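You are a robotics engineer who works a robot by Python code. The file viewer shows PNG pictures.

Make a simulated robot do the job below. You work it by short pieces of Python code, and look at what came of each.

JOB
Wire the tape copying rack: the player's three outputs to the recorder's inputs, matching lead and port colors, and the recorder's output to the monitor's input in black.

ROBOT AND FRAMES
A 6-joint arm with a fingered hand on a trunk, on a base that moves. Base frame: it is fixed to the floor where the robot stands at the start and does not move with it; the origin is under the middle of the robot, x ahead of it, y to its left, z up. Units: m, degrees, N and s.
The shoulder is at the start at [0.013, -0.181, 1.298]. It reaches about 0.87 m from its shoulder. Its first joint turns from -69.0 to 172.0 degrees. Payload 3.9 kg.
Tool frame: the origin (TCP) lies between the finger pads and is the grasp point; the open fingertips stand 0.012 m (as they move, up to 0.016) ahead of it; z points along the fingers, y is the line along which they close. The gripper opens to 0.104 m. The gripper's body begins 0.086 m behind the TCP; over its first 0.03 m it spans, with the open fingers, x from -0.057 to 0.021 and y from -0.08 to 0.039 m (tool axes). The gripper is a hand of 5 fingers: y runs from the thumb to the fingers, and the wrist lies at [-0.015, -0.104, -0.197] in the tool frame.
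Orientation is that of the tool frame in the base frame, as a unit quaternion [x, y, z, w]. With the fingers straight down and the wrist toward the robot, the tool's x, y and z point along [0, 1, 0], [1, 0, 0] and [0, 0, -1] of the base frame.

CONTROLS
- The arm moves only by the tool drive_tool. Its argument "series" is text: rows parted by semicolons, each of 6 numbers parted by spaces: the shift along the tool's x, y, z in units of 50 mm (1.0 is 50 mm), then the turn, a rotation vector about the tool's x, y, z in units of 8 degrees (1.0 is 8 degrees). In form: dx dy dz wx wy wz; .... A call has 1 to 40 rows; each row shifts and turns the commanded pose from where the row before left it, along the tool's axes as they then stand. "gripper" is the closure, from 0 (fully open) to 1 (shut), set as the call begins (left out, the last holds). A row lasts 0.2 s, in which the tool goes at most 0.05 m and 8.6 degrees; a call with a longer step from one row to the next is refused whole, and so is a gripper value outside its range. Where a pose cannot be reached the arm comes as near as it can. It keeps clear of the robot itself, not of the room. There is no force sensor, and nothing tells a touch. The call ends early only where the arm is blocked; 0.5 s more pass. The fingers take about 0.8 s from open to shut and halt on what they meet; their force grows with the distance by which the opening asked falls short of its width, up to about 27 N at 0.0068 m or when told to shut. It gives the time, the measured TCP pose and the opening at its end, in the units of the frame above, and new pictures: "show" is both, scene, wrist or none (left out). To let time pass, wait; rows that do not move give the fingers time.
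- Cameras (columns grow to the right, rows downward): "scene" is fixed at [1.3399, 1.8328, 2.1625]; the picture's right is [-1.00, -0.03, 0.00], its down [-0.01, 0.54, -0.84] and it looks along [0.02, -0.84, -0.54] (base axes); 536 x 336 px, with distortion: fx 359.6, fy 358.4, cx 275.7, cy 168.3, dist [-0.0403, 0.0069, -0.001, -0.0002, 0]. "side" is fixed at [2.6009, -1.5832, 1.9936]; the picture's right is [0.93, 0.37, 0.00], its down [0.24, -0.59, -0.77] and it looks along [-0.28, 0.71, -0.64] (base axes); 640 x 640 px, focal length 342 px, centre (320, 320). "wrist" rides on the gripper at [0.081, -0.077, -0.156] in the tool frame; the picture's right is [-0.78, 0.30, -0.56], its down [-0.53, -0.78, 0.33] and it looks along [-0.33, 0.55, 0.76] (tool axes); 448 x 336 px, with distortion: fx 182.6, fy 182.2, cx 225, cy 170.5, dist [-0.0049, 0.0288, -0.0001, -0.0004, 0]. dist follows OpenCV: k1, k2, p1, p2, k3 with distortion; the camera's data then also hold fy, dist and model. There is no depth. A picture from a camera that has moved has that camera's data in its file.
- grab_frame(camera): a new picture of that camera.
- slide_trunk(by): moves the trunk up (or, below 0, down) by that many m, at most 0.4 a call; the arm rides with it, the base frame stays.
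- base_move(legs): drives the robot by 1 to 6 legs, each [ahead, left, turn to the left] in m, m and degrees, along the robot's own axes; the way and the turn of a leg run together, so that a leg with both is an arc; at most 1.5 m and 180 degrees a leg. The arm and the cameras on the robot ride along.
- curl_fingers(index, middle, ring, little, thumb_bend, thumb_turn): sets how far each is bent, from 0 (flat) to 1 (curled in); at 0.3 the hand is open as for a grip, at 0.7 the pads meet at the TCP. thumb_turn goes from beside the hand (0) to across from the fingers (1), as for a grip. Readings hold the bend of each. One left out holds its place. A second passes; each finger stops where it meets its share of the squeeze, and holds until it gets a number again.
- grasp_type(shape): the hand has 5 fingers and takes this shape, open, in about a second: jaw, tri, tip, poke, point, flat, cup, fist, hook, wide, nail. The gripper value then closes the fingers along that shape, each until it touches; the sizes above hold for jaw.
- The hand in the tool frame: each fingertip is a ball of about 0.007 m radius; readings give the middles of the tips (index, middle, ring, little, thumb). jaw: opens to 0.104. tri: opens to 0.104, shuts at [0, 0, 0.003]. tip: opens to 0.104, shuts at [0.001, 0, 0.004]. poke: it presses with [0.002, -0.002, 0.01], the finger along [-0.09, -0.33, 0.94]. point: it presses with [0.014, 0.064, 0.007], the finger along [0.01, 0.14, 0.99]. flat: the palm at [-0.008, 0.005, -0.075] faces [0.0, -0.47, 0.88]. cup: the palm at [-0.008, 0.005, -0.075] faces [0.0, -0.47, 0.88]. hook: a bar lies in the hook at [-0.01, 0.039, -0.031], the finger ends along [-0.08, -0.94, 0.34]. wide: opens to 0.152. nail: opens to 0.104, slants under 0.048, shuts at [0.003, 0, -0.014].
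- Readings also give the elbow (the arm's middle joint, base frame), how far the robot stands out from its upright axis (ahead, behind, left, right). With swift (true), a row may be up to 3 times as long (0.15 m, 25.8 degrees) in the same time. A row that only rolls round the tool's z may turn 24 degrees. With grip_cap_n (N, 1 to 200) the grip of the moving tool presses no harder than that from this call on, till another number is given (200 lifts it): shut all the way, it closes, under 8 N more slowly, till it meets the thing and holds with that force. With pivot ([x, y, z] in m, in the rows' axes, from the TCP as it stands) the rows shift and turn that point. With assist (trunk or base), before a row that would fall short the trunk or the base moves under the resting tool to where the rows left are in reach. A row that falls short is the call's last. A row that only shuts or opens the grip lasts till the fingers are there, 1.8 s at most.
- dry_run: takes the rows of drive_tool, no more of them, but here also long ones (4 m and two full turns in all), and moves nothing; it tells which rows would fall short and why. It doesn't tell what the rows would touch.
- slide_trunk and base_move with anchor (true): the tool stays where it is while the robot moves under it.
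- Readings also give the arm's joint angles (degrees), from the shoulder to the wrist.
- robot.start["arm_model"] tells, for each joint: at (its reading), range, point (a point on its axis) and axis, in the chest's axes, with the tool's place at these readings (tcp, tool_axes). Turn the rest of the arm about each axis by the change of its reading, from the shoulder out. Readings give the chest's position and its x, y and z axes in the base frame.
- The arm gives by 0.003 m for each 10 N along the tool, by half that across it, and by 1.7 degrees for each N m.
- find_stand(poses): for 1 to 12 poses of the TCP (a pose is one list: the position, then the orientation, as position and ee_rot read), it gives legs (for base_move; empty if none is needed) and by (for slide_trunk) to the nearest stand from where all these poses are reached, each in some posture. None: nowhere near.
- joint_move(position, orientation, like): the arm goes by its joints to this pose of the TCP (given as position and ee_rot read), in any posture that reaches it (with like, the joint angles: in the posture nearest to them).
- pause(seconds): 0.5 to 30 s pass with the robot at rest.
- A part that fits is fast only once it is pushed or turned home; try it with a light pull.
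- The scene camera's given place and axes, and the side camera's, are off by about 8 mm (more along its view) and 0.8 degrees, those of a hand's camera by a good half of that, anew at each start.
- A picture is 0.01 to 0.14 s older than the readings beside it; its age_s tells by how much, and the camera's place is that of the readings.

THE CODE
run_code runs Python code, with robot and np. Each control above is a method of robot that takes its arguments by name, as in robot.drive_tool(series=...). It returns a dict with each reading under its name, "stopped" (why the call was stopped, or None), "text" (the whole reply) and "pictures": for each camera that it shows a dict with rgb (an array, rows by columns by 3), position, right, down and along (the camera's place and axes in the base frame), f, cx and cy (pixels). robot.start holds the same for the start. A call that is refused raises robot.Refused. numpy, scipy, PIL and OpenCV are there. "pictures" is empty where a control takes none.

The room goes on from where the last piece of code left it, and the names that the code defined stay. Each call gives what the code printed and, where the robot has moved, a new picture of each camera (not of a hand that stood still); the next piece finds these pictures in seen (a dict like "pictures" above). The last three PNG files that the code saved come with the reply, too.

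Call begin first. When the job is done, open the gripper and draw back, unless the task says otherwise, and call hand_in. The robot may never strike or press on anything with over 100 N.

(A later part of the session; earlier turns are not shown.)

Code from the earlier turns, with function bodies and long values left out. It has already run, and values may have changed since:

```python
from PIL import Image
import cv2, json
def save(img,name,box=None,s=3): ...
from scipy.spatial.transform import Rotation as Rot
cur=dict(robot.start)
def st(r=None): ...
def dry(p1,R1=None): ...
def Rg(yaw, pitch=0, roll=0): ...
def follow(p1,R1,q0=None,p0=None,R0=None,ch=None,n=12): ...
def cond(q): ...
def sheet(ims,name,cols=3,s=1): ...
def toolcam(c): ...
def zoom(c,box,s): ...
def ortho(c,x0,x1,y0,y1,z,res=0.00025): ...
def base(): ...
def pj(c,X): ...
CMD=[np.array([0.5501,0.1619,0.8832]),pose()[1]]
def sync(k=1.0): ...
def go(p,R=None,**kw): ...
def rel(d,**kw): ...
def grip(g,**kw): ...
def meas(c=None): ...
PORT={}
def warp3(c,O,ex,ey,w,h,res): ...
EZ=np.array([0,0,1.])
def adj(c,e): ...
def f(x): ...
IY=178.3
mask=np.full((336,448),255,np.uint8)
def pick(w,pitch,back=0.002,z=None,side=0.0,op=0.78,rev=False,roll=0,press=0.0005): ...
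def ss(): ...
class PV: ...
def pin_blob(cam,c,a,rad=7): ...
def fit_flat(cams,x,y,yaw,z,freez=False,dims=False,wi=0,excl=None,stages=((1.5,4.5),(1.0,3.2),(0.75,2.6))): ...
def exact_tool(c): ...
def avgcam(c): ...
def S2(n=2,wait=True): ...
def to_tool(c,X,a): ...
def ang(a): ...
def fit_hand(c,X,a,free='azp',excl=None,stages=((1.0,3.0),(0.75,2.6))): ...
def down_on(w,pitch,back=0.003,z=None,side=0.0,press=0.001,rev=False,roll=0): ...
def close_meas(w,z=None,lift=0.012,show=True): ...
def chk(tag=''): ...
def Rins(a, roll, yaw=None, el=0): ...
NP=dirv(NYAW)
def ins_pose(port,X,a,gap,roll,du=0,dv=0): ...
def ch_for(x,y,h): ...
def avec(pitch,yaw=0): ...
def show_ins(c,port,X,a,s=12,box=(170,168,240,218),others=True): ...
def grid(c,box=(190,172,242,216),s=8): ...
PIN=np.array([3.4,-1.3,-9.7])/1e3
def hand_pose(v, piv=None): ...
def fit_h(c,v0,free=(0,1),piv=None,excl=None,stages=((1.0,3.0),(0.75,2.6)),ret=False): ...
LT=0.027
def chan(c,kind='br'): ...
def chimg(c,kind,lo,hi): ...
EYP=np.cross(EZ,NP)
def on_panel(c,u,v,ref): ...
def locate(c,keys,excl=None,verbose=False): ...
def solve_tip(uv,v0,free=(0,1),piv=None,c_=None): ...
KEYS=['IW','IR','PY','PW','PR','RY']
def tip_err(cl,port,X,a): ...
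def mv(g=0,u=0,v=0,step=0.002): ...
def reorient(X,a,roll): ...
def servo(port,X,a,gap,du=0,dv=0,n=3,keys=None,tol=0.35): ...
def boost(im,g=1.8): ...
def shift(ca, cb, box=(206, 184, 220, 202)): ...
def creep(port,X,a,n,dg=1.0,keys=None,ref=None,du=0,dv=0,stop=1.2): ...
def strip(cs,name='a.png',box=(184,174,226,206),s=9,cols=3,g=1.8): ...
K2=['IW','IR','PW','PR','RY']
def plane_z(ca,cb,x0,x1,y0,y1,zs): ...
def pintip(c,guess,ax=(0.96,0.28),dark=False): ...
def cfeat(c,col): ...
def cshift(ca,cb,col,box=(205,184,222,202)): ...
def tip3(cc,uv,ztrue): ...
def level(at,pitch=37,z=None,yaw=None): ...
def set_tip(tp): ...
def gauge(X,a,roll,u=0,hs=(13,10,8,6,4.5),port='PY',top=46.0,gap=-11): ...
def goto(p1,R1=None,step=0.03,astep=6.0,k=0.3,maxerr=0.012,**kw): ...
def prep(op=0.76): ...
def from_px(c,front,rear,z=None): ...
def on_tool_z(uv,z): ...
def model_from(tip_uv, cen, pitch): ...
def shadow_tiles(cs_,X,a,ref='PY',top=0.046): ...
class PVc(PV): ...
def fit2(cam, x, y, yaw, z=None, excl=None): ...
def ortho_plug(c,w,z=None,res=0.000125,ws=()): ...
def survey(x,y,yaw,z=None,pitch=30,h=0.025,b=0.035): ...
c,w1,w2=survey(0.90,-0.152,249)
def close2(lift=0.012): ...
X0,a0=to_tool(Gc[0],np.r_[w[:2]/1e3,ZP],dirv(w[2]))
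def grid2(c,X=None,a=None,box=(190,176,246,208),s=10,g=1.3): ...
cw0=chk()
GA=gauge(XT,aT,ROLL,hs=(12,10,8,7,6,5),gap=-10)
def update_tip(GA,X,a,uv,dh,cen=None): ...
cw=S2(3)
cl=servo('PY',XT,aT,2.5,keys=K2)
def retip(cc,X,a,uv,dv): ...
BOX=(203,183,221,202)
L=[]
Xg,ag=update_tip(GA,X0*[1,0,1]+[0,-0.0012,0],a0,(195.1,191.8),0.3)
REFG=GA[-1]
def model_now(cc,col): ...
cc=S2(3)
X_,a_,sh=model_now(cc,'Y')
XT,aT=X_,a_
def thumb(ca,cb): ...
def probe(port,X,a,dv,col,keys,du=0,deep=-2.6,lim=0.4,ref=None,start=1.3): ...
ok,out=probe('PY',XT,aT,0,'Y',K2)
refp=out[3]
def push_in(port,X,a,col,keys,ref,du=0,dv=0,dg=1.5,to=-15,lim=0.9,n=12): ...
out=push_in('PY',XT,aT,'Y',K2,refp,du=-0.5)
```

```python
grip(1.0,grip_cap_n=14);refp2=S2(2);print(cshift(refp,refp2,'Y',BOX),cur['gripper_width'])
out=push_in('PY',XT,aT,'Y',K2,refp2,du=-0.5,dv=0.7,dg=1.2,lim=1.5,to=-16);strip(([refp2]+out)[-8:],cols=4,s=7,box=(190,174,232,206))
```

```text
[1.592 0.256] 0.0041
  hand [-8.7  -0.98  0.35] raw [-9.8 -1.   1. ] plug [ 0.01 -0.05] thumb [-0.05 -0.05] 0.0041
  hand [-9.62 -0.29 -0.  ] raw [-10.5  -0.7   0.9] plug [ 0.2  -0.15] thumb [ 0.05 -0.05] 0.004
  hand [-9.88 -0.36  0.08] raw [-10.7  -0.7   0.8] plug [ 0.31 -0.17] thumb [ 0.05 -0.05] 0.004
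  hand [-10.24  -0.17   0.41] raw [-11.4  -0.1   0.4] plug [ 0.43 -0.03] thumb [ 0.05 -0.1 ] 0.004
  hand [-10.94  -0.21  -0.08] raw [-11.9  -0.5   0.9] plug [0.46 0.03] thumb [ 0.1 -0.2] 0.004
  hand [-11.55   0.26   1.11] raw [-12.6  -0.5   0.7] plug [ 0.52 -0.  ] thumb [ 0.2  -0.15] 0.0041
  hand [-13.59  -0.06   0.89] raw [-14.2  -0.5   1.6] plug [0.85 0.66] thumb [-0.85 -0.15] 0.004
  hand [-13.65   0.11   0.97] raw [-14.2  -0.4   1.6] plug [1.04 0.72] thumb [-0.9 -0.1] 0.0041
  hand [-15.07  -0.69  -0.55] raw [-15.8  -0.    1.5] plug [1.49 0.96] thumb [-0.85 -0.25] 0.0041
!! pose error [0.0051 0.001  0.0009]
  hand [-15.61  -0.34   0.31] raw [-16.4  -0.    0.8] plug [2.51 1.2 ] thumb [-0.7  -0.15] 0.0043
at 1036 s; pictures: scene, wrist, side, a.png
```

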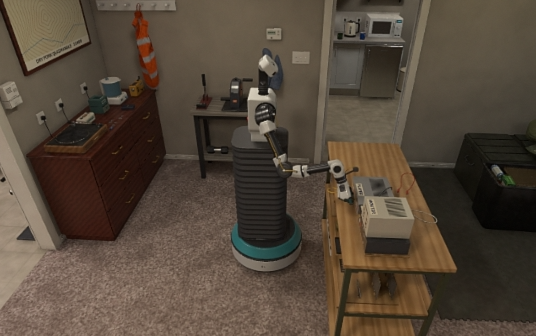

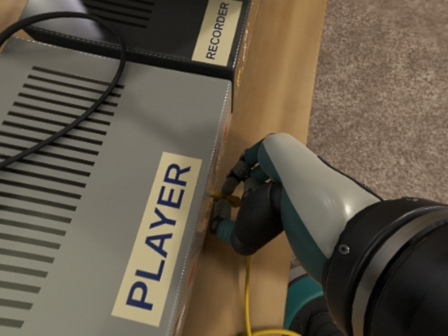

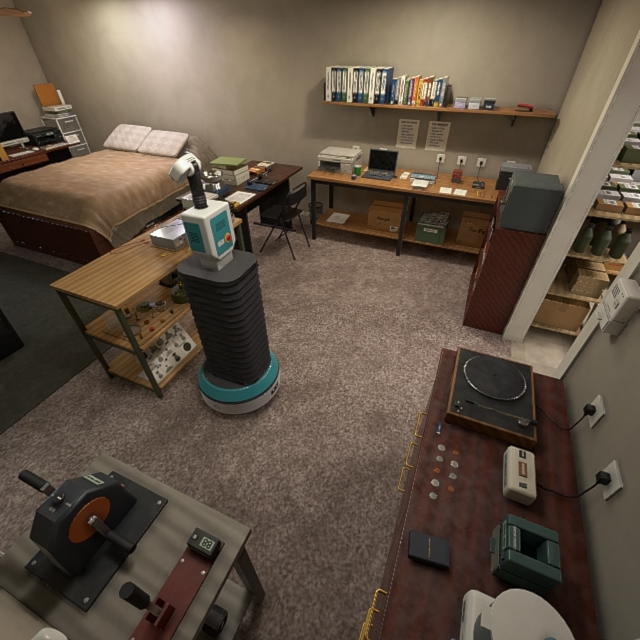

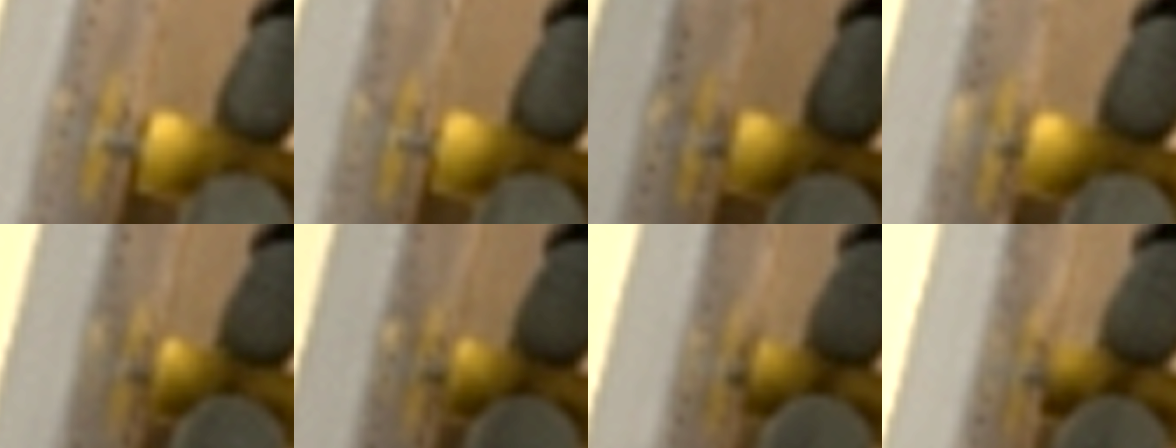

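```python
mv(4.0);print(tip_err(S2(1),'PY',XT,aT));grip(0.84,grip_cap_n=5);print(cur['gripper_width']);ca=S2(2)
mv(6,0,22,step=0.004)
def inspect(port,pitch=33,roll=15,back=0.055,up=0.02,du=0.0):
    R=Rg(IY,pitch,roll);go(PORT[port]+NP*back+EZ*up+EYP*du-R@PIN,R,step=0.008,astep=3);return S2(4)
def seat_img(c,port,res=0.0001):
    # view on the horizontal plane through the port's axis
    O=PORT[port]+NP*0.018;im=boost(warp3(c,O,NP,EYP,0.056,0.032,res)[:320,:560],1.3).copy()
    for g in (0,0.002,0.026,0.028): cv2.line(im,(int(280+(g-0.018)/res),0),(int(280+(g-0.018)/res),60 if g in(0,0.026) else 30),(0,255,255),1)
    return im
ci=locate(inspect('PY',pitch=20,roll=15,back=0.05,up=0.025),KEYS[:2]+KEYS[3:]) if False else inspect('PY',pitch=25,roll=15,back=0.04,up=0.03)
print(ci['position']-PORT['PY'])
sheet([grid2(ca,g=1.5),seat_img(ci,'PY')],'a.png',2)
```

```text
[-16.1166  -0.381    1.0348]
0.017
[ 0.0336 -0.035   0.2173]
at 1043 s; pictures: scene, wrist, side, a.png
```

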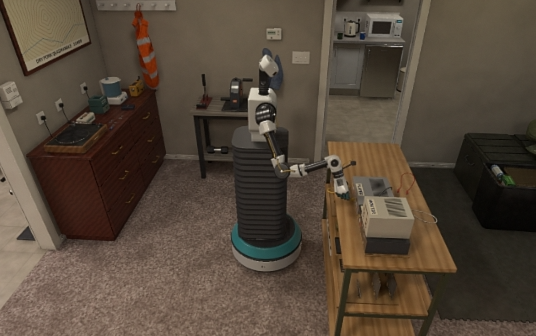

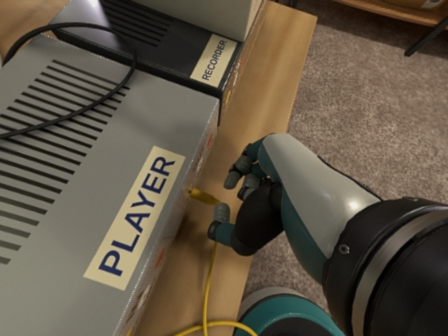

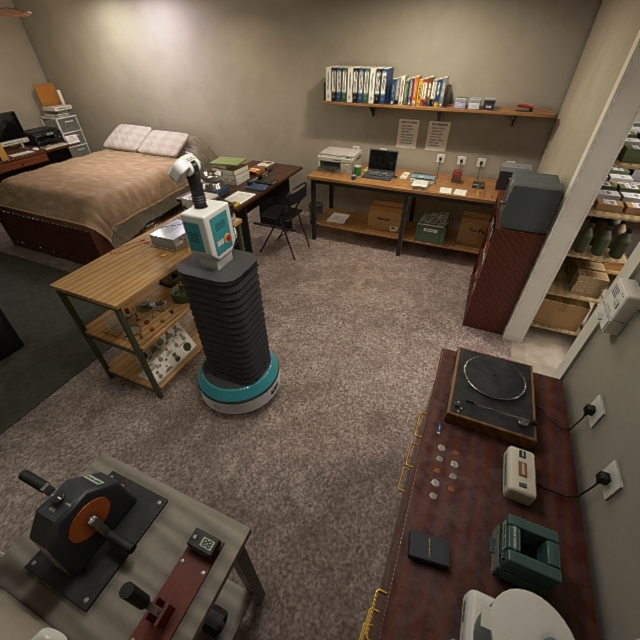

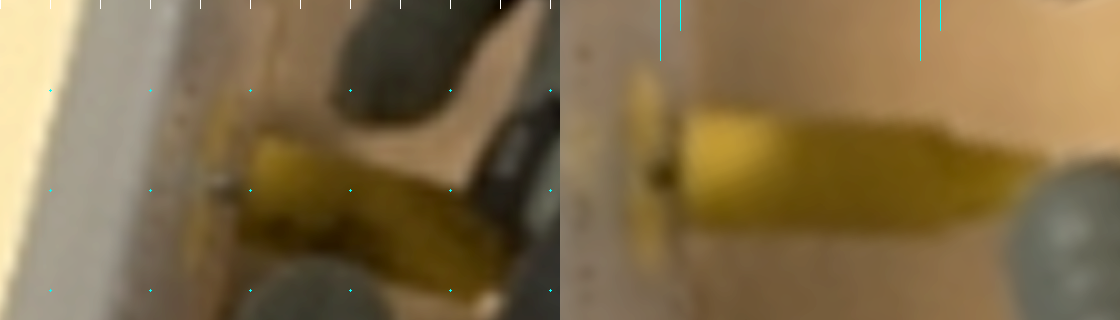

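```python
def seat_gap(c,port,col,keys=None):
    # colour profile along the port's axis, to read where the body's rear shoulder and front are
    g=np.arange(-0.004,0.045,0.00025);out=[]
    F=cfeat(c,col) if col in 'YR' else c['rgb'].astype(np.float32).mean(2)
    for du in (-0.0035,0.0035):
        uv=pj(c,PORT[port]+g[:,None]*NP+EYP*du).astype(np.float32);out.append(cv2.remap(F,uv[None,:,0],uv[None,:,1],cv2.INTER_CUBIC)[0])
    return g,np.mean(out,0)
def tail_pose(port,gap,roll=20,pitch=28,up=0.0015,du=0):
    R=Rg(IY,0,0)@Rot.from_euler('x',roll,degrees=True).as_matrix()@Rot.from_euler('y',pitch,degrees=True).as_matrix()
    upv=Rg(IY,0,roll)@np.array([0,0,-1.])
    return PORT[port]+NP*gap+upv*up+EYP*du-R@np.array([0.0033,-0.0018,-0.0142]),R
prep(0.80)
p,R=tail_pose('PY',0.0335);go(p+[0.004,0,0.02],R,step=0.006,astep=3);go(p,R,step=0.004,k=0)
cl=locate(S2(3),K2,verbose=True);pp,RR=exact_tool(cl);print(((pp-p)@np.stack([NP,EYP,EZ],1)*1e3).round(2))
sheet([grid2(cl,g=1.5),seat_img(cl,'PY')],'a.png',2)
```

```text
corr [ 0.6   0.5  -0.77  1.22 -0.68  0.73] {'IW': [0.02, 0.05], 'IR': [0.07, -0.14], 'PW': [-0.04, 0.03], 'PR': [-0.03, 0.12], 'RY': [0.01, -0.09]}
[1.09 0.43 0.52]
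at 1048 s; pictures: scene, wrist, side, a.png
```

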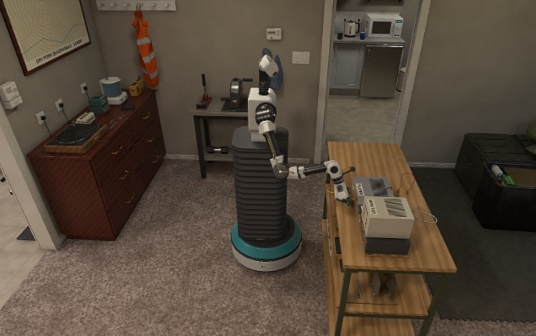

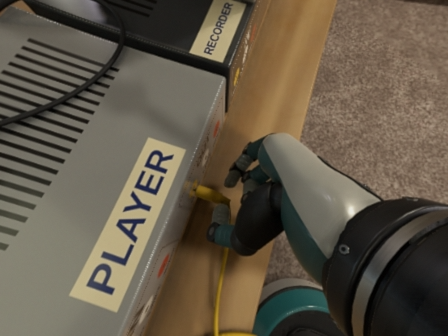

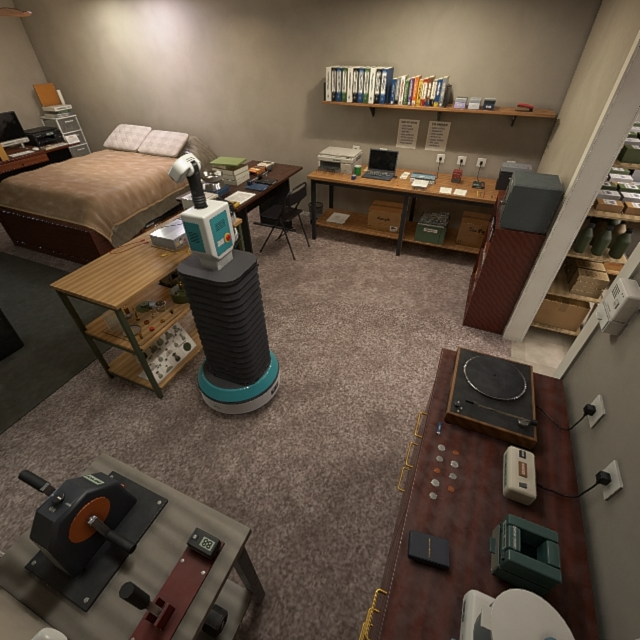

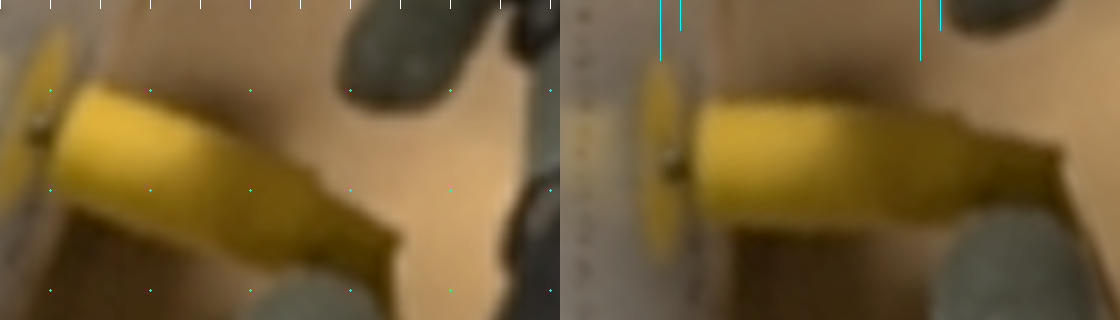

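```python
def front_gap(c,port,col):
    g=np.arange(-0.002,0.012,0.0002);f=c['rgb'].astype(np.float32);F=f.mean(2) if col=='W' else {'Y':f[:,:,0]+f[:,:,1]-2*f[:,:,2],'R':2*f[:,:,0]-f[:,:,1]-f[:,:,2],'K':-f.mean(2)}[col]
    pr=[]
    for du in (-0.0035,0.003,0.004):
        uv=pj(c,PORT[port]+g[:,None]*NP+EYP*du).astype(np.float32);pr.append(cv2.remap(F,uv[None,:,0],uv[None,:,1],cv2.INTER_CUBIC)[0])
    d=np.gradient(np.mean(pr,0));return g[np.argmax(d*(g>0.0))]*1e3
mv(-0.5,-1.0,-0.5);grip(1.0,grip_cap_n=20);cl=locate(S2(2),K2);print(cur['gripper_width'],front_gap(cl,'PY','Y'));L=[cl]
x0=(exact_tool(cl)[0]-PORT['PY'])@NP
for i in range(9):
    mv(-1.0);cl=locate(S2(2),K2);L.append(cl);adv=(x0-(exact_tool(cl)[0]-PORT['PY'])@NP)*1e3
    print('cmd',i+1,'hand',round(adv,2),'gap',round(front_gap(cl,'PY','Y'),1),cur['gripper_width'])
    if i+1-adv>5.5: break
sheet([seat_img(x,'PY')[40:280] for x in L[::2][:5]+[L[-1]]],'a.png',2)
```

```text
0.0021 4.200000000000002
cmd 1 hand -0.02 gap 4.4 0.0014
cmd 2 hand 0.05 gap 4.2 0.0014
cmd 3 hand 0.07 gap 4.4 0.0014
cmd 4 hand 0.44 gap 4.2 0.0013
!! pose error [ 0.0049  0.001  -0.0011]
cmd 5 hand 0.93 gap 3.6 0.0009
!! pose error [ 0.0057  0.0013 -0.0013]
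cmd 6 hand 1.19 gap 3.8 0.0009
!! pose error [ 0.0067  0.0012 -0.0012]
cmd 7 hand 1.19 gap 3.8 0.0009
at 1057 s; pictures: scene, wrist, side, a.png
```

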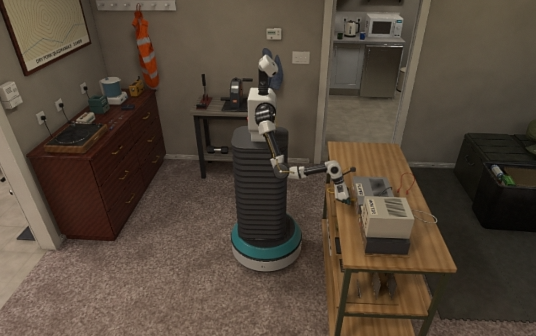

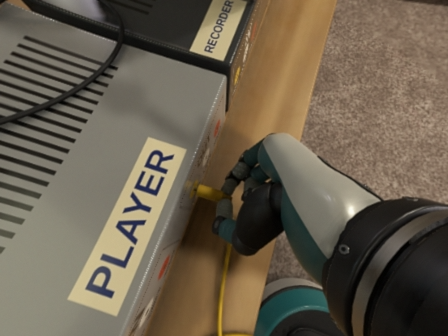

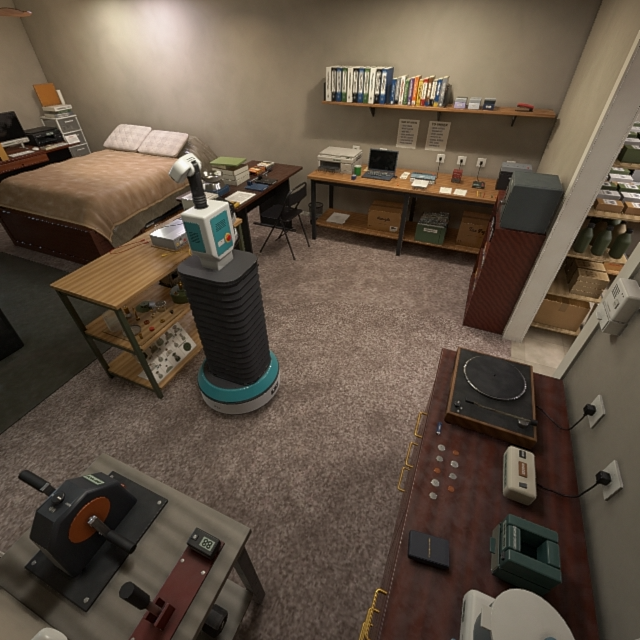

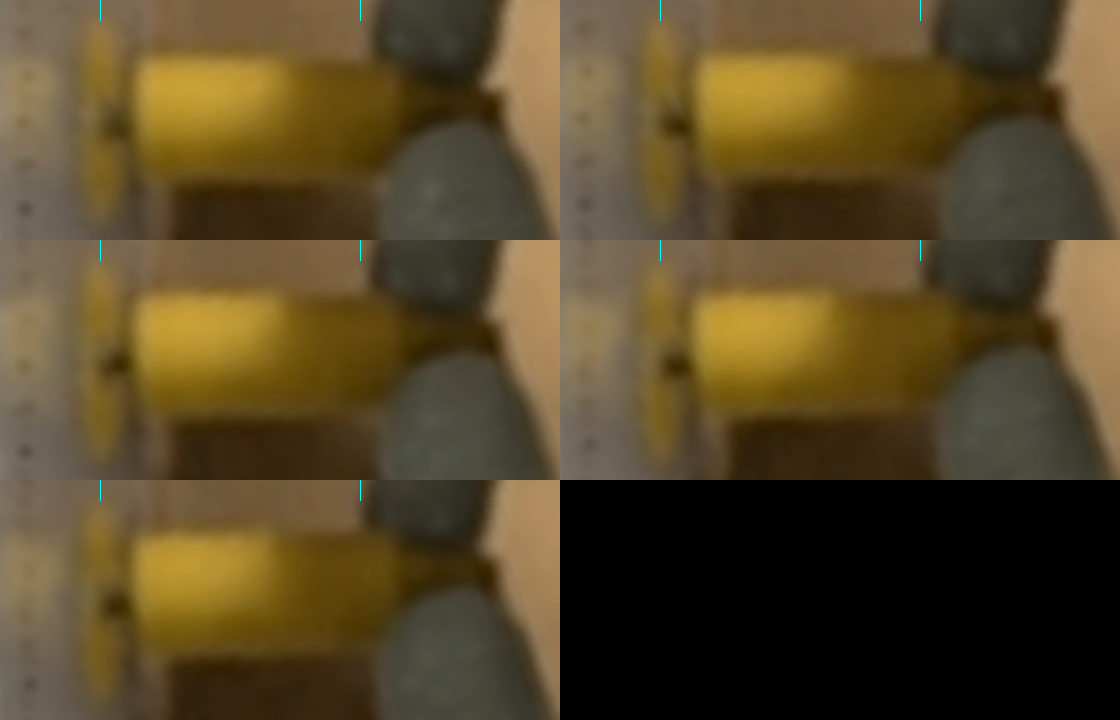

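```python
print('rot err',np.degrees(Rot.from_matrix(CMD[1].T@meas()[1]).as_rotvec()).round(2))
def rd(tag,port='PY',col='Y',keys=K2):
    cl=locate(S2(2),keys);p=exact_tool(cl)[0];adv=(x0-(p-PORT[port])@NP)*1e3
    print(tag,'hand',round(adv,2),'cmd-hand',((CMD[0]-p)@np.stack([NP,EYP,EZ],1)*1e3).round(1),'gap',round(front_gap(cl,port,col),1),cur['gripper_width']);return cl
mv(1.5);rd('ease')
for tag,du,dv in (('up',0,1.8),('down',0,-3.0),('mid',0,1.2),('+u',1.6,0),('-u',-2.6,0),('mid',1.0,0)):
    mv(0,du,dv);rd(tag)
mv(4.0);rd('unload')
for i in range(3): mv(0.8);cl=rd('pull')
Image.fromarray(seat_img(cl,'PY')).save('a.png')
```

```text
rot err [-0.28 -0.18  0.1 ]
!! pose error [ 0.0052  0.0013 -0.0013]
ease hand 1.23 cmd-hand [-5.8 -1.5  2. ] gap 3.8 0.0009
!! pose error [ 0.0052 -0.0002 -0.0025]
up hand 1.17 cmd-hand [-5.9 -1.7  2.9] gap 3.8 0.0009
!! pose error [ 0.005   0.0011 -0.0001]
down hand 1.26 cmd-hand [-5.8 -1.4  0.9] gap 3.6 0.0009
!! pose error [ 0.005   0.0011 -0.0013]
mid hand 1.23 cmd-hand [-5.8 -1.3  1.7] gap 3.6 0.0009
!! pose error [ 0.005  -0.0002 -0.0008]
+u hand 1.31 cmd-hand [-5.7 -0.2  1.4] gap 3.6 0.0008
!! pose error [ 0.0048  0.0018 -0.0008]
-u hand 1.54 cmd-hand [-5.5 -2.1  0.9] gap 3.2 0.0008
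mid hand 1.57 cmd-hand [-5.5 -1.3  0.8] gap 3.2 0.0008
unload hand 1.14 cmd-hand [-1.9 -0.7  0.2] gap 3.2 0.0008
pull hand 0.64 cmd-hand [-1.6 -0.  -0.2] gap 3.4 0.0002
pull hand 0.49 cmd-hand [-1.  -0.3 -0.1] gap 3.8 0.0001
pull hand 0.31 cmd-hand [-0.3 -0.  -0.2] gap 2.8 0.0001
at 1069 s; pictures: scene, wrist, side, a.png
```

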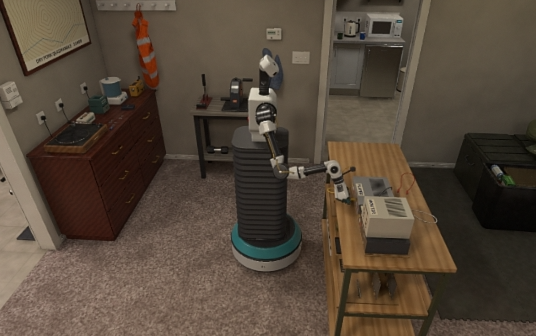

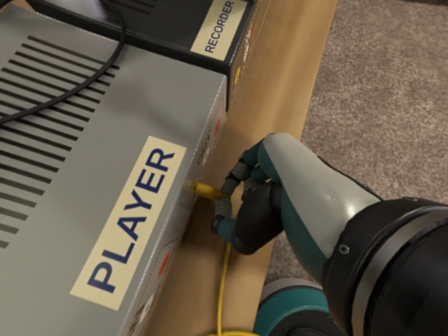

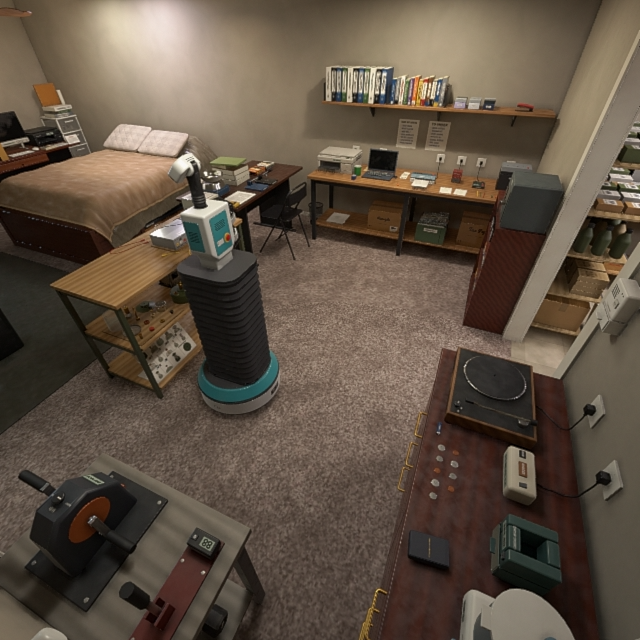

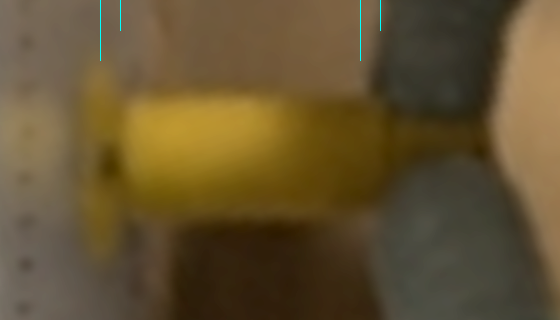

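```python
def shoulder(c,port,col):
    g=np.arange(0.020,0.034,0.0002);f=c['rgb'].astype(np.float32);return None
L=[]
for i in range(4): mv(-1.0);L.append(rd('push'))
for tag,du,dv in (('+u',1.2,0),('-u',-2.2,0),('mid',1.0,0),('up',0,1.2),('down',0,-2.4),('mid',0,1.2)):
    mv(0,du,dv);L.append(rd(tag))
sheet([seat_img(x,'PY')[40:280] for x in (L[0],L[3],L[6],L[-1])],'a.png',2)
```

```text
push hand 0.36 cmd-hand [-1.3 -0.2 -0. ] gap 2.8 0.0001
push hand 0.43 cmd-hand [-2.2 -0.1 -0. ] gap 3.8 0.0001
push hand 0.51 cmd-hand [-3.1 -0.1 -0.1] gap 3.2 0.0001
push hand 0.8 cmd-hand [-3.9 -0.5 -0.2] gap 3.6 0.0001
+u hand 0.9 cmd-hand [-3.8  0.3  0.2] gap 3.6 0.0001
-u hand 0.85 cmd-hand [-3.8 -1.3 -0. ] gap 3.4 0.0001
mid hand 0.89 cmd-hand [-3.8 -0.6 -0.1] gap 3.4 0.0001
up hand 0.93 cmd-hand [-3.7 -0.9  1.1] gap 3.2 0.0001
down hand 1.17 cmd-hand [-3.5 -1.  -0.6] gap 3.4 0.0001
mid hand 1.1 cmd-hand [-3.5 -0.8  0.3] gap 3.4 0.0001
at 1079 s; pictures: scene, wrist, side, a.png
```

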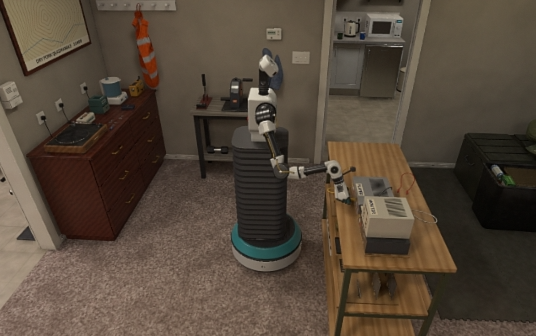

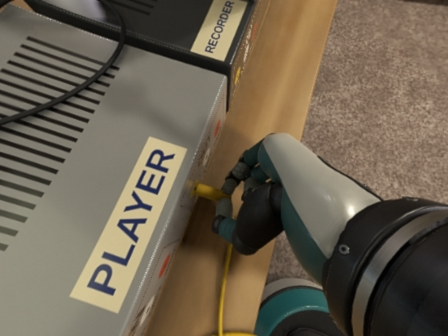

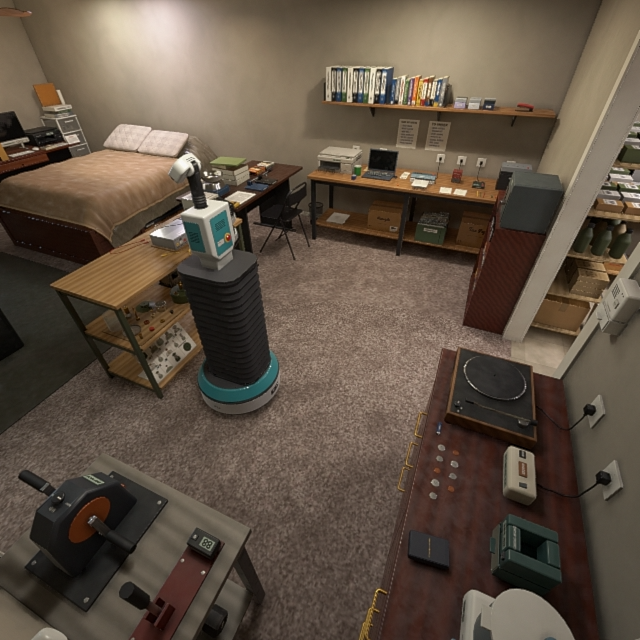

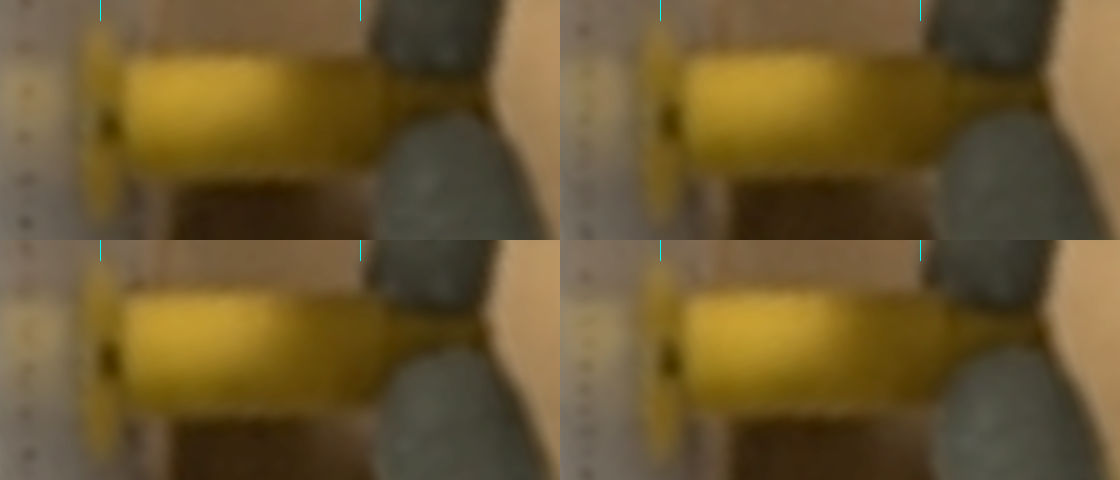

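```python
mv(3.6,0.6,0);rd('unload')
def release(op=0.82):
    grip(op,grip_cap_n=5)
release();mv(8,0,25,step=0.004)
HANDPTS=np.array([[x,y,z] for x in(-0.058,0.024) for y in(-0.06,0.045) for z in(-0.03,-0.08,-0.13)]+[[0.003,y,-0.006] for y in(-0.04,0.03)]+[[-0.015+dx,-0.104+dy,-0.197+dz] for dx,dy,dz in((.06,0,0),(-.06,0,0),(0,.06,0),(0,-.06,0),(0,0,.06))])
CAMT=toolcam(c)['position']
def clear(p,R,extra=()):
    Pw=p+np.r_[HANDPTS,[CAMT]]@R.T;rad=np.r_[np.zeros(len(HANDPTS)),0.025];m=9
    boxes=[((0.47,-0.62,0.0),(1.035,0.65,0.85)),((0.70,0.0,0.85),(0.93,0.56,0.943)),((0.72,0.372,0.94),(0.936,0.54,1.08))]+list(extra)
    for lo,hi in boxes:
        d=np.linalg.norm(np.maximum(np.maximum(np.array(lo)-Pw,Pw-np.array(hi)),0),axis=1)-rad;m=min(m,d.min())
    return m
def closeup(port,extra=(),n=4000,seed=0,want=None):
    rng=np.random.default_rng(seed);tc=toolcam(c);best=[]
    for i in range(n):
        R=Rg(rng.uniform(140,215),rng.uniform(0,70),rng.uniform(-60,30))
        cam=PORT[port]+NP*rng.uniform(0.004,0.03)+EYP*rng.uniform(-0.09,0.02)+EZ*rng.uniform(0.05,0.13);p=cam-R@CAMT
        u,v=pj(tc,R.T@(PORT[port]+NP*0.008-p))[0];dep=(R.T@(PORT[port]-p)-CAMT)@tc['along']
        if dep<0.02 or not(25<u<400 and 25<v<310) or mask[int(v),int(u)]==0 or mask[int(v),min(int(u)+25,447)]==0: continue
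        if clear(p,R,extra)<0.018: continue
        best.append((dep,p,R,u,v))
    best.sort(key=lambda b:b[0])
    for b in best[:60]:
        q,m=follow(b[1],b[2],n=8)
        if q is not None and m>6 and cond(q)>0.045 and 'short' not in dry(b[1],b[2])['text']: return b
PLUGBOX=lambda k:(tuple(PORT[k]+[0,-0.008,-0.008]),tuple(PORT[k]+[0.05,0.008,0.008]))
b=closeup('PY',[PLUGBOX('PY')]);print(b[0],b[1],b[3:],b[2][:,2],b[1]+b[2]@CAMT-PORT['PY'])
print([round(clear(CMD[0]+s*(b[1]-CMD[0]),CMD[1]@Rot.from_rotvec(s*Rot.from_matrix(CMD[1].T@b[2]).as_rotvec()).as_matrix(),[PLUGBOX('PY')]),3) for s in np.linspace(0,1,8)])
```

```text
unload hand 0.52 cmd-hand [-0.5 -0.   0.4] gap 3.8 0.0001
0.07156894440044034 [0.9884 0.3    0.8898] (np.float64(88.31965640776025), np.float64(308.35427260592155)) [-0.0768  0.4861 -0.8705] [ 0.0029 -0.037   0.0986]
[np.float64(0.018), np.float64(0.023), np.float64(0.009), np.float64(0.003), np.float64(0.019), np.float64(0.014), np.float64(0.028), np.float64(0.026)]
at 1085 s; pictures: scene, wrist, side
```

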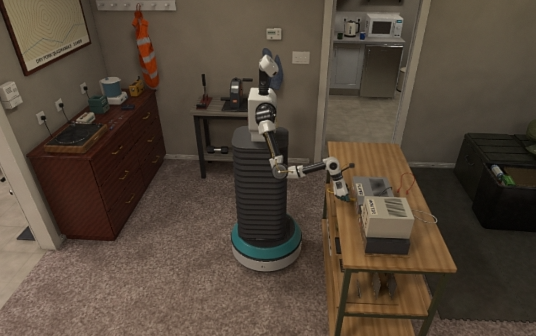

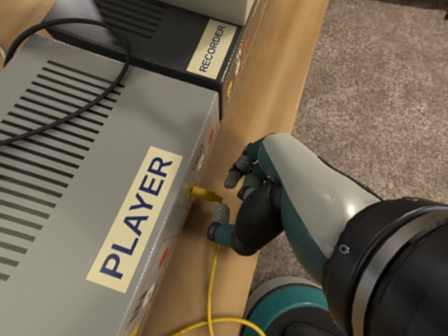

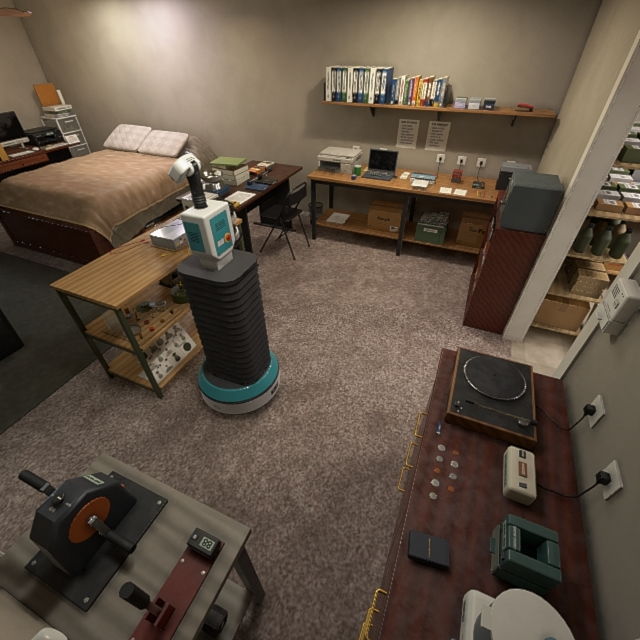

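```python
rel([0.01,0,0.025]);go(b[1]+[0.004,0,0.05],b[2],step=0.01,astep=3);go(b[1]+[0.004,0,0],b[2],step=0.008);cu=S2(4)
u,v=pj(cu,PORT['PY']+NP*0.015)[0];print(cu['position']-PORT['PY'])
im=boost(zoom(cu,(u-60,v-40,u+60,min(v+40,335)),6),1.3);Image.fromarray(im).save('a.png');Image.fromarray(seat_img(cu,'PY')).save('b.png')
```

```text
[ 0.0077 -0.0369  0.0987]
at 1093 s; pictures: scene, wrist, side, a.png, b.png
```

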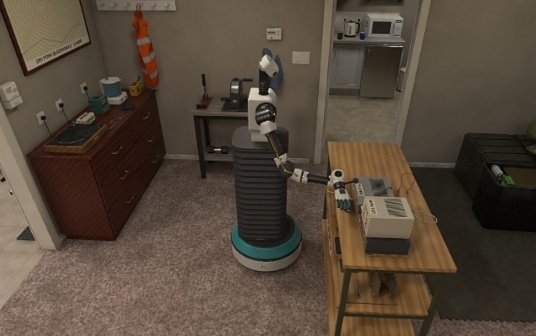

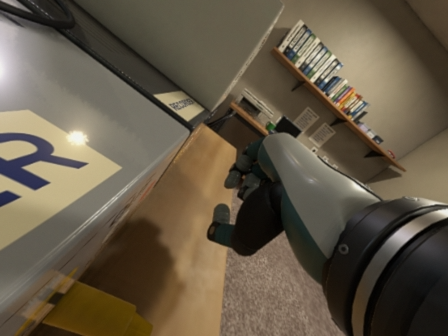

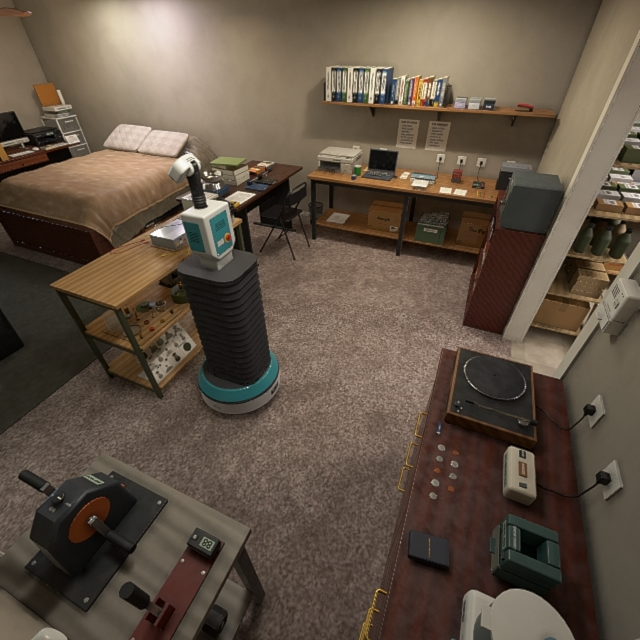

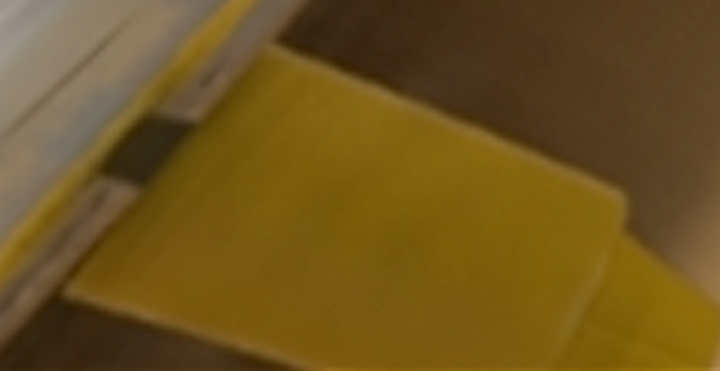

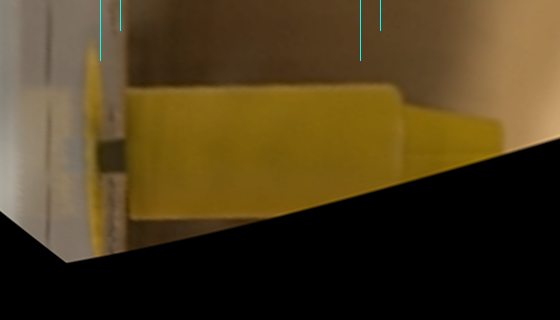

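```python
st()
import types
names=[k for k,v in globals().items() if isinstance(v,types.FunctionType)]
print(names)
```

```text
t 1092.6 p [0.9921 0.2997 0.891 ] x [-0.994 -0.106  0.028] z [-0.077  0.49  -0.868] w 0.0192 q [21.2, 23.7, 0.0, 64.2, -44.8, -72.8, 88.2]
['save', 'K', 'D', 'ray', 'proj', 'tri', 'onp', 'sc', 'sd', 'wr', 'upd', 'pose', 'rows_to', 'ser', 'st', 'goto', 'dry', 'Rg', 'snap', 'least_squares', 'fk', 'chest', 'fkw', 'chest_at', '_rod', 'fkj', 'ik1', 'ik', 'marg', 'camR', 'follow', 'cond', 'score', 'quat', 'sheet', 'feats', 'nrm', 'epi', 'f', 'fix', 'toolcam', 'zoom', 'drawpts', 'ball', 'ortho', 'base', 'base_to', 'go', 'circ', 'pj', 'hull', 'parts', 'cover', 'featimg', 'dirv', 'show_plug', 'fit_flat', 'lm', 'steps', 'fit3', 'sync', 'rel', '_bt', 'grip', 'lmres', 'mid', 'grasp_pose', 'track', 'meas', 'descend', 'holdtest', 'rec', 'relpose', 'tryview', 'warp3', 'fit_disc', 'adj', 'look', 'pick', 'chk', 'ss', 'pin_blob', 'exact_tool', 'avgcam', 'S2', 'to_tool', 'ang', 'fit_hand', 'down_on', 'close_meas', 'Rins', 'ins_pose', 'ch_for', 'avec', 'show_ins', 'grid', 'hand_pose', 'fit_h', 'chan', 'chimg', 'on_panel', 'locate', 'solve_tip', 'tip_err', 'mv', 'reorient', 'servo', 'boost', 'shift', 'creep', 'strip', 'plane_z', 'pintip', 'cfeat', 'cshift', 'shadow_tiles', 'tip3', 'level', 'set_tip', 'gauge', '_goto0', 'prep', 'from_px', 'on_tool_z', 'model_from', 'fit2', 'ortho_plug', 'survey', 'close2', 'grid2', 'update_tip', 'retip', 'probe', 'model_now', 'thumb', 'push_in', 'inspect', 'seat_img', 'seat_gap', 'tail_pose', 'front_gap', 'rd', 'shoulder', 'release', 'clear', 'closeup', 'PLUGBOX']
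save (img, name, box=None, s=3)
K (c)
D (c)
ray (c, u, v)
proj (c, X)
tri (*obs)
onp (c, u, v, z, ax=2)
sc (u, v)
sd (u, v)
wr (u, v)
upd (r)
pose (r=None)
rows_to (p0, R0, p1, R1, step=0.03, astep=6.0)
ser (rows)
st (r=None)
dry (p1, R1=None)
Rg (yaw, pitch=0, roll=0)
snap (cam='wrist', n=1, wait=True)
least_squares (fun, x0, jac='2-point', bounds=(-inf, inf), method='trf', ftol=1e-08, xtol=1e-08, gtol=1e-08, x_scale=None, loss='linear', f_scale=1.0, diff_step=None, tr_solver=None, tr_options=None, jac_sparsity=None, max_nfev=None, verbose=0, args=(), kwargs=None, callback=None, workers=None)
fk (q)
chest (r=None)
fkw (q, ch=None)
chest_at (x, y, h, tr=-0.16)
_rod (a, t)
fkj (q)
ik1 (p, R, q0, ch)
ik (p, R, ch=None)
marg (q)
camR (c)
follow (p1, R1, q0=None, p0=None, R0=None, ch=None, n=12)
cond (q)
score (q)
quat (R)
sheet (ims, name, cols=3, s=1)
feats (c)
nrm (c, uv)
epi (x, sel=slice(None, None, None))
fix (c, e=None)
toolcam (c)
zoom (c, box, s)
drawpts (im, uv, box, s, col=(255, 0, 0), r=2)
ball (c, X, r, n=40)
ortho (c, x0, x1, y0, y1, z, res=0.00025)
base ()
base_to (*a, **kw)
go (p, R=None, **kw)
circ (c, a, r)
pj (c, X)
hull (uv)
parts (cam, c, a, d=None)
cover (poly, G, sig)
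featimg (rgb, wi=0.15)
dirv (yaw, el=0)
show_plug (cam, c, a, s=10, half=26)
fit_flat (cams, x, y, yaw, z, freez=False, dims=False, wi=0, excl=None, stages=((1.5, 4.5), (1.0, 3.2), (0.75, 2.6)))
lm (f, n, h=0.08, it=12)
steps (vec, n, cam=False)
fit3 (cam, c, a, wi=0.15)
sync (k=1.0)
rel (d, **kw)
_bt (x, y, h=None, **kw)
grip (g, **kw)
lmres (x, L)
mid ()
grasp_pose (w, pitch, back=0.0, zc=0.857, roll=0, rev=False, tip=array([ 0.0022, -0.0005, -0.0148]))
track (c, ref, box=(196, 180, 232, 212))
meas (c=None)
descend (p, R, tol=0.002, last=0.006, dz=0.0015)
holdtest (cap, n=6, dt=3.0, lift=0.01)
rec (tag)
relpose (x, y, z, yaw, pitch=0, roll=0)
tryview (p, R, n=3)
warp3 (c, O, ex, ey, w, h, res)
fit_disc (cam, X, excl=None, nyaw=None, rd=None, wi=0.5, freer=False, pre=True)
adj (c, e)
look (x, y, yaw, z=None, pitch=40, h=0.04, b=0.02, roll=0)
pick (w, pitch, back=0.002, z=None, side=0.0, op=0.78, rev=False, roll=0, press=0.0005)
chk (tag='')
ss ()
pin_blob (cam, c, a, rad=7)
exact_tool (c)
avgcam (c)
S2 (n=2, wait=True)
to_tool (c, X, a)
ang (a)
fit_hand (c, X, a, free='azp', excl=None, stages=((1.0, 3.0), (0.75, 2.6)))
down_on (w, pitch, back=0.003, z=None, side=0.0, press=0.001, rev=False, roll=0)
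close_meas (w, z=None, lift=0.012, show=True)
Rins (a, roll, yaw=None, el=0)
ins_pose (port, X, a, gap, roll, du=0, dv=0)
ch_for (x, y, h)
avec (pitch, yaw=0)
show_ins (c, port, X, a, s=12, box=(170, 168, 240, 218), others=True)
grid (c, box=(190, 172, 242, 216), s=8)
hand_pose (v, piv=None)
fit_h (c, v0, free=(0, 1), piv=None, excl=None, stages=((1.0, 3.0), (0.75, 2.6)), ret=False)
chan (c, kind='br')
chimg (c, kind, lo, hi)
on_panel (c, u, v, ref)
locate (c, keys, excl=None, verbose=False)
solve_tip (uv, v0, free=(0, 1), piv=None, c_=None)
tip_err (cl, port, X, a)
mv (g=0, u=0, v=0, step=0.002)
reorient (X, a, roll)
servo (port, X, a, gap, du=0, dv=0, n=3, keys=None, tol=0.35)
boost (im, g=1.8)
shift (ca, cb, box=(206, 184, 220, 202))
creep (port, X, a, n, dg=1.0, keys=None, ref=None, du=0, dv=0, stop=1.2)
strip (cs, name='a.png', box=(184, 174, 226, 206), s=9, cols=3, g=1.8)
plane_z (ca, cb, x0, x1, y0, y1, zs)
pintip (c, guess, ax=(0.96, 0.28), dark=False)
cfeat (c, col)
cshift (ca, cb, col, box=(205, 184, 222, 202))
shadow_tiles (cs_, X, a, ref='PY', top=0.046)
tip3 (cc, uv, ztrue)
level (at, pitch=37, z=None, yaw=None)
set_tip (tp)
gauge (X, a, roll, u=0, hs=(13, 10, 8, 6, 4.5), port='PY', top=46.0, gap=-11)
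_goto0 (p1, R1=None, step=0.03, astep=6.0, k=0.3, **kw)
prep (op=0.76)
from_px (c, front, rear, z=None)
on_tool_z (uv, z)
model_from (tip_uv, cen, pitch)
fit2 (cam, x, y, yaw, z=None, excl=None)
ortho_plug (c, w, z=None, res=0.000125, ws=())
survey (x, y, yaw, z=None, pitch=30, h=0.025, b=0.035)
close2 (lift=0.012)
grid2 (c, X=None, a=None, box=(190, 176, 246, 208), s=10, g=1.3)
update_tip (GA, X, a, uv, dh, cen=None)
retip (cc, X, a, uv, dv)
probe (port, X, a, dv, col, keys, du=0, deep=-2.6, lim=0.4, ref=None, start=1.3)
model_now (cc, col)
thumb (ca, cb)
push_in (port, X, a, col, keys, ref, du=0, dv=0, dg=1.5, to=-15, lim=0.9, n=12)
seat_img (c, port, res=0.0001)
seat_gap (c, port, col, keys=None)
tail_pose (port, gap, roll=20, pitch=28, up=0.0015, du=0)
front_gap (c, port, col)
rd (tag, port='PY', col='Y', keys=['IW', 'IR', 'PW', 'PR', 'RY'])
shoulder (c, port, col)
release (op=0.82)
clear (p, R, extra=())
closeup (port, extra=(), n=4000, seed=0, want=None)
PLUGBOX (k)
at 1093 s; pictures: none, as the robot has not moved
```

```python
sync()
rel([0.02,0,0.06],step=0.01)
print(base())
p,R=np.array([1.0,0.0,1.03]),Rg(195,30,0)
go(p,R,step=0.015,astep=4)
c=S2(2)
save(boost(c['rgb'],1.3),'a.png',None,2.5)
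im=ortho(c,0.6,1.1,-0.35,0.3,0.856,res=0.0007);save(boost(im,1.3),'b.png',None,1)
st()
```

```text
[  1.4697  -0.2936 179.8   ]
t 1099.5 p [1.0011 0.0017 1.0317] x [-0.834 -0.218  0.507] z [-0.488 -0.135 -0.862] w 0.0192 q [17.6, -4.9, 0.0, 122.6, -33.2, -98.0, 67.8]
at 1100 s; pictures: scene, wrist, side, a.png, b.png
```

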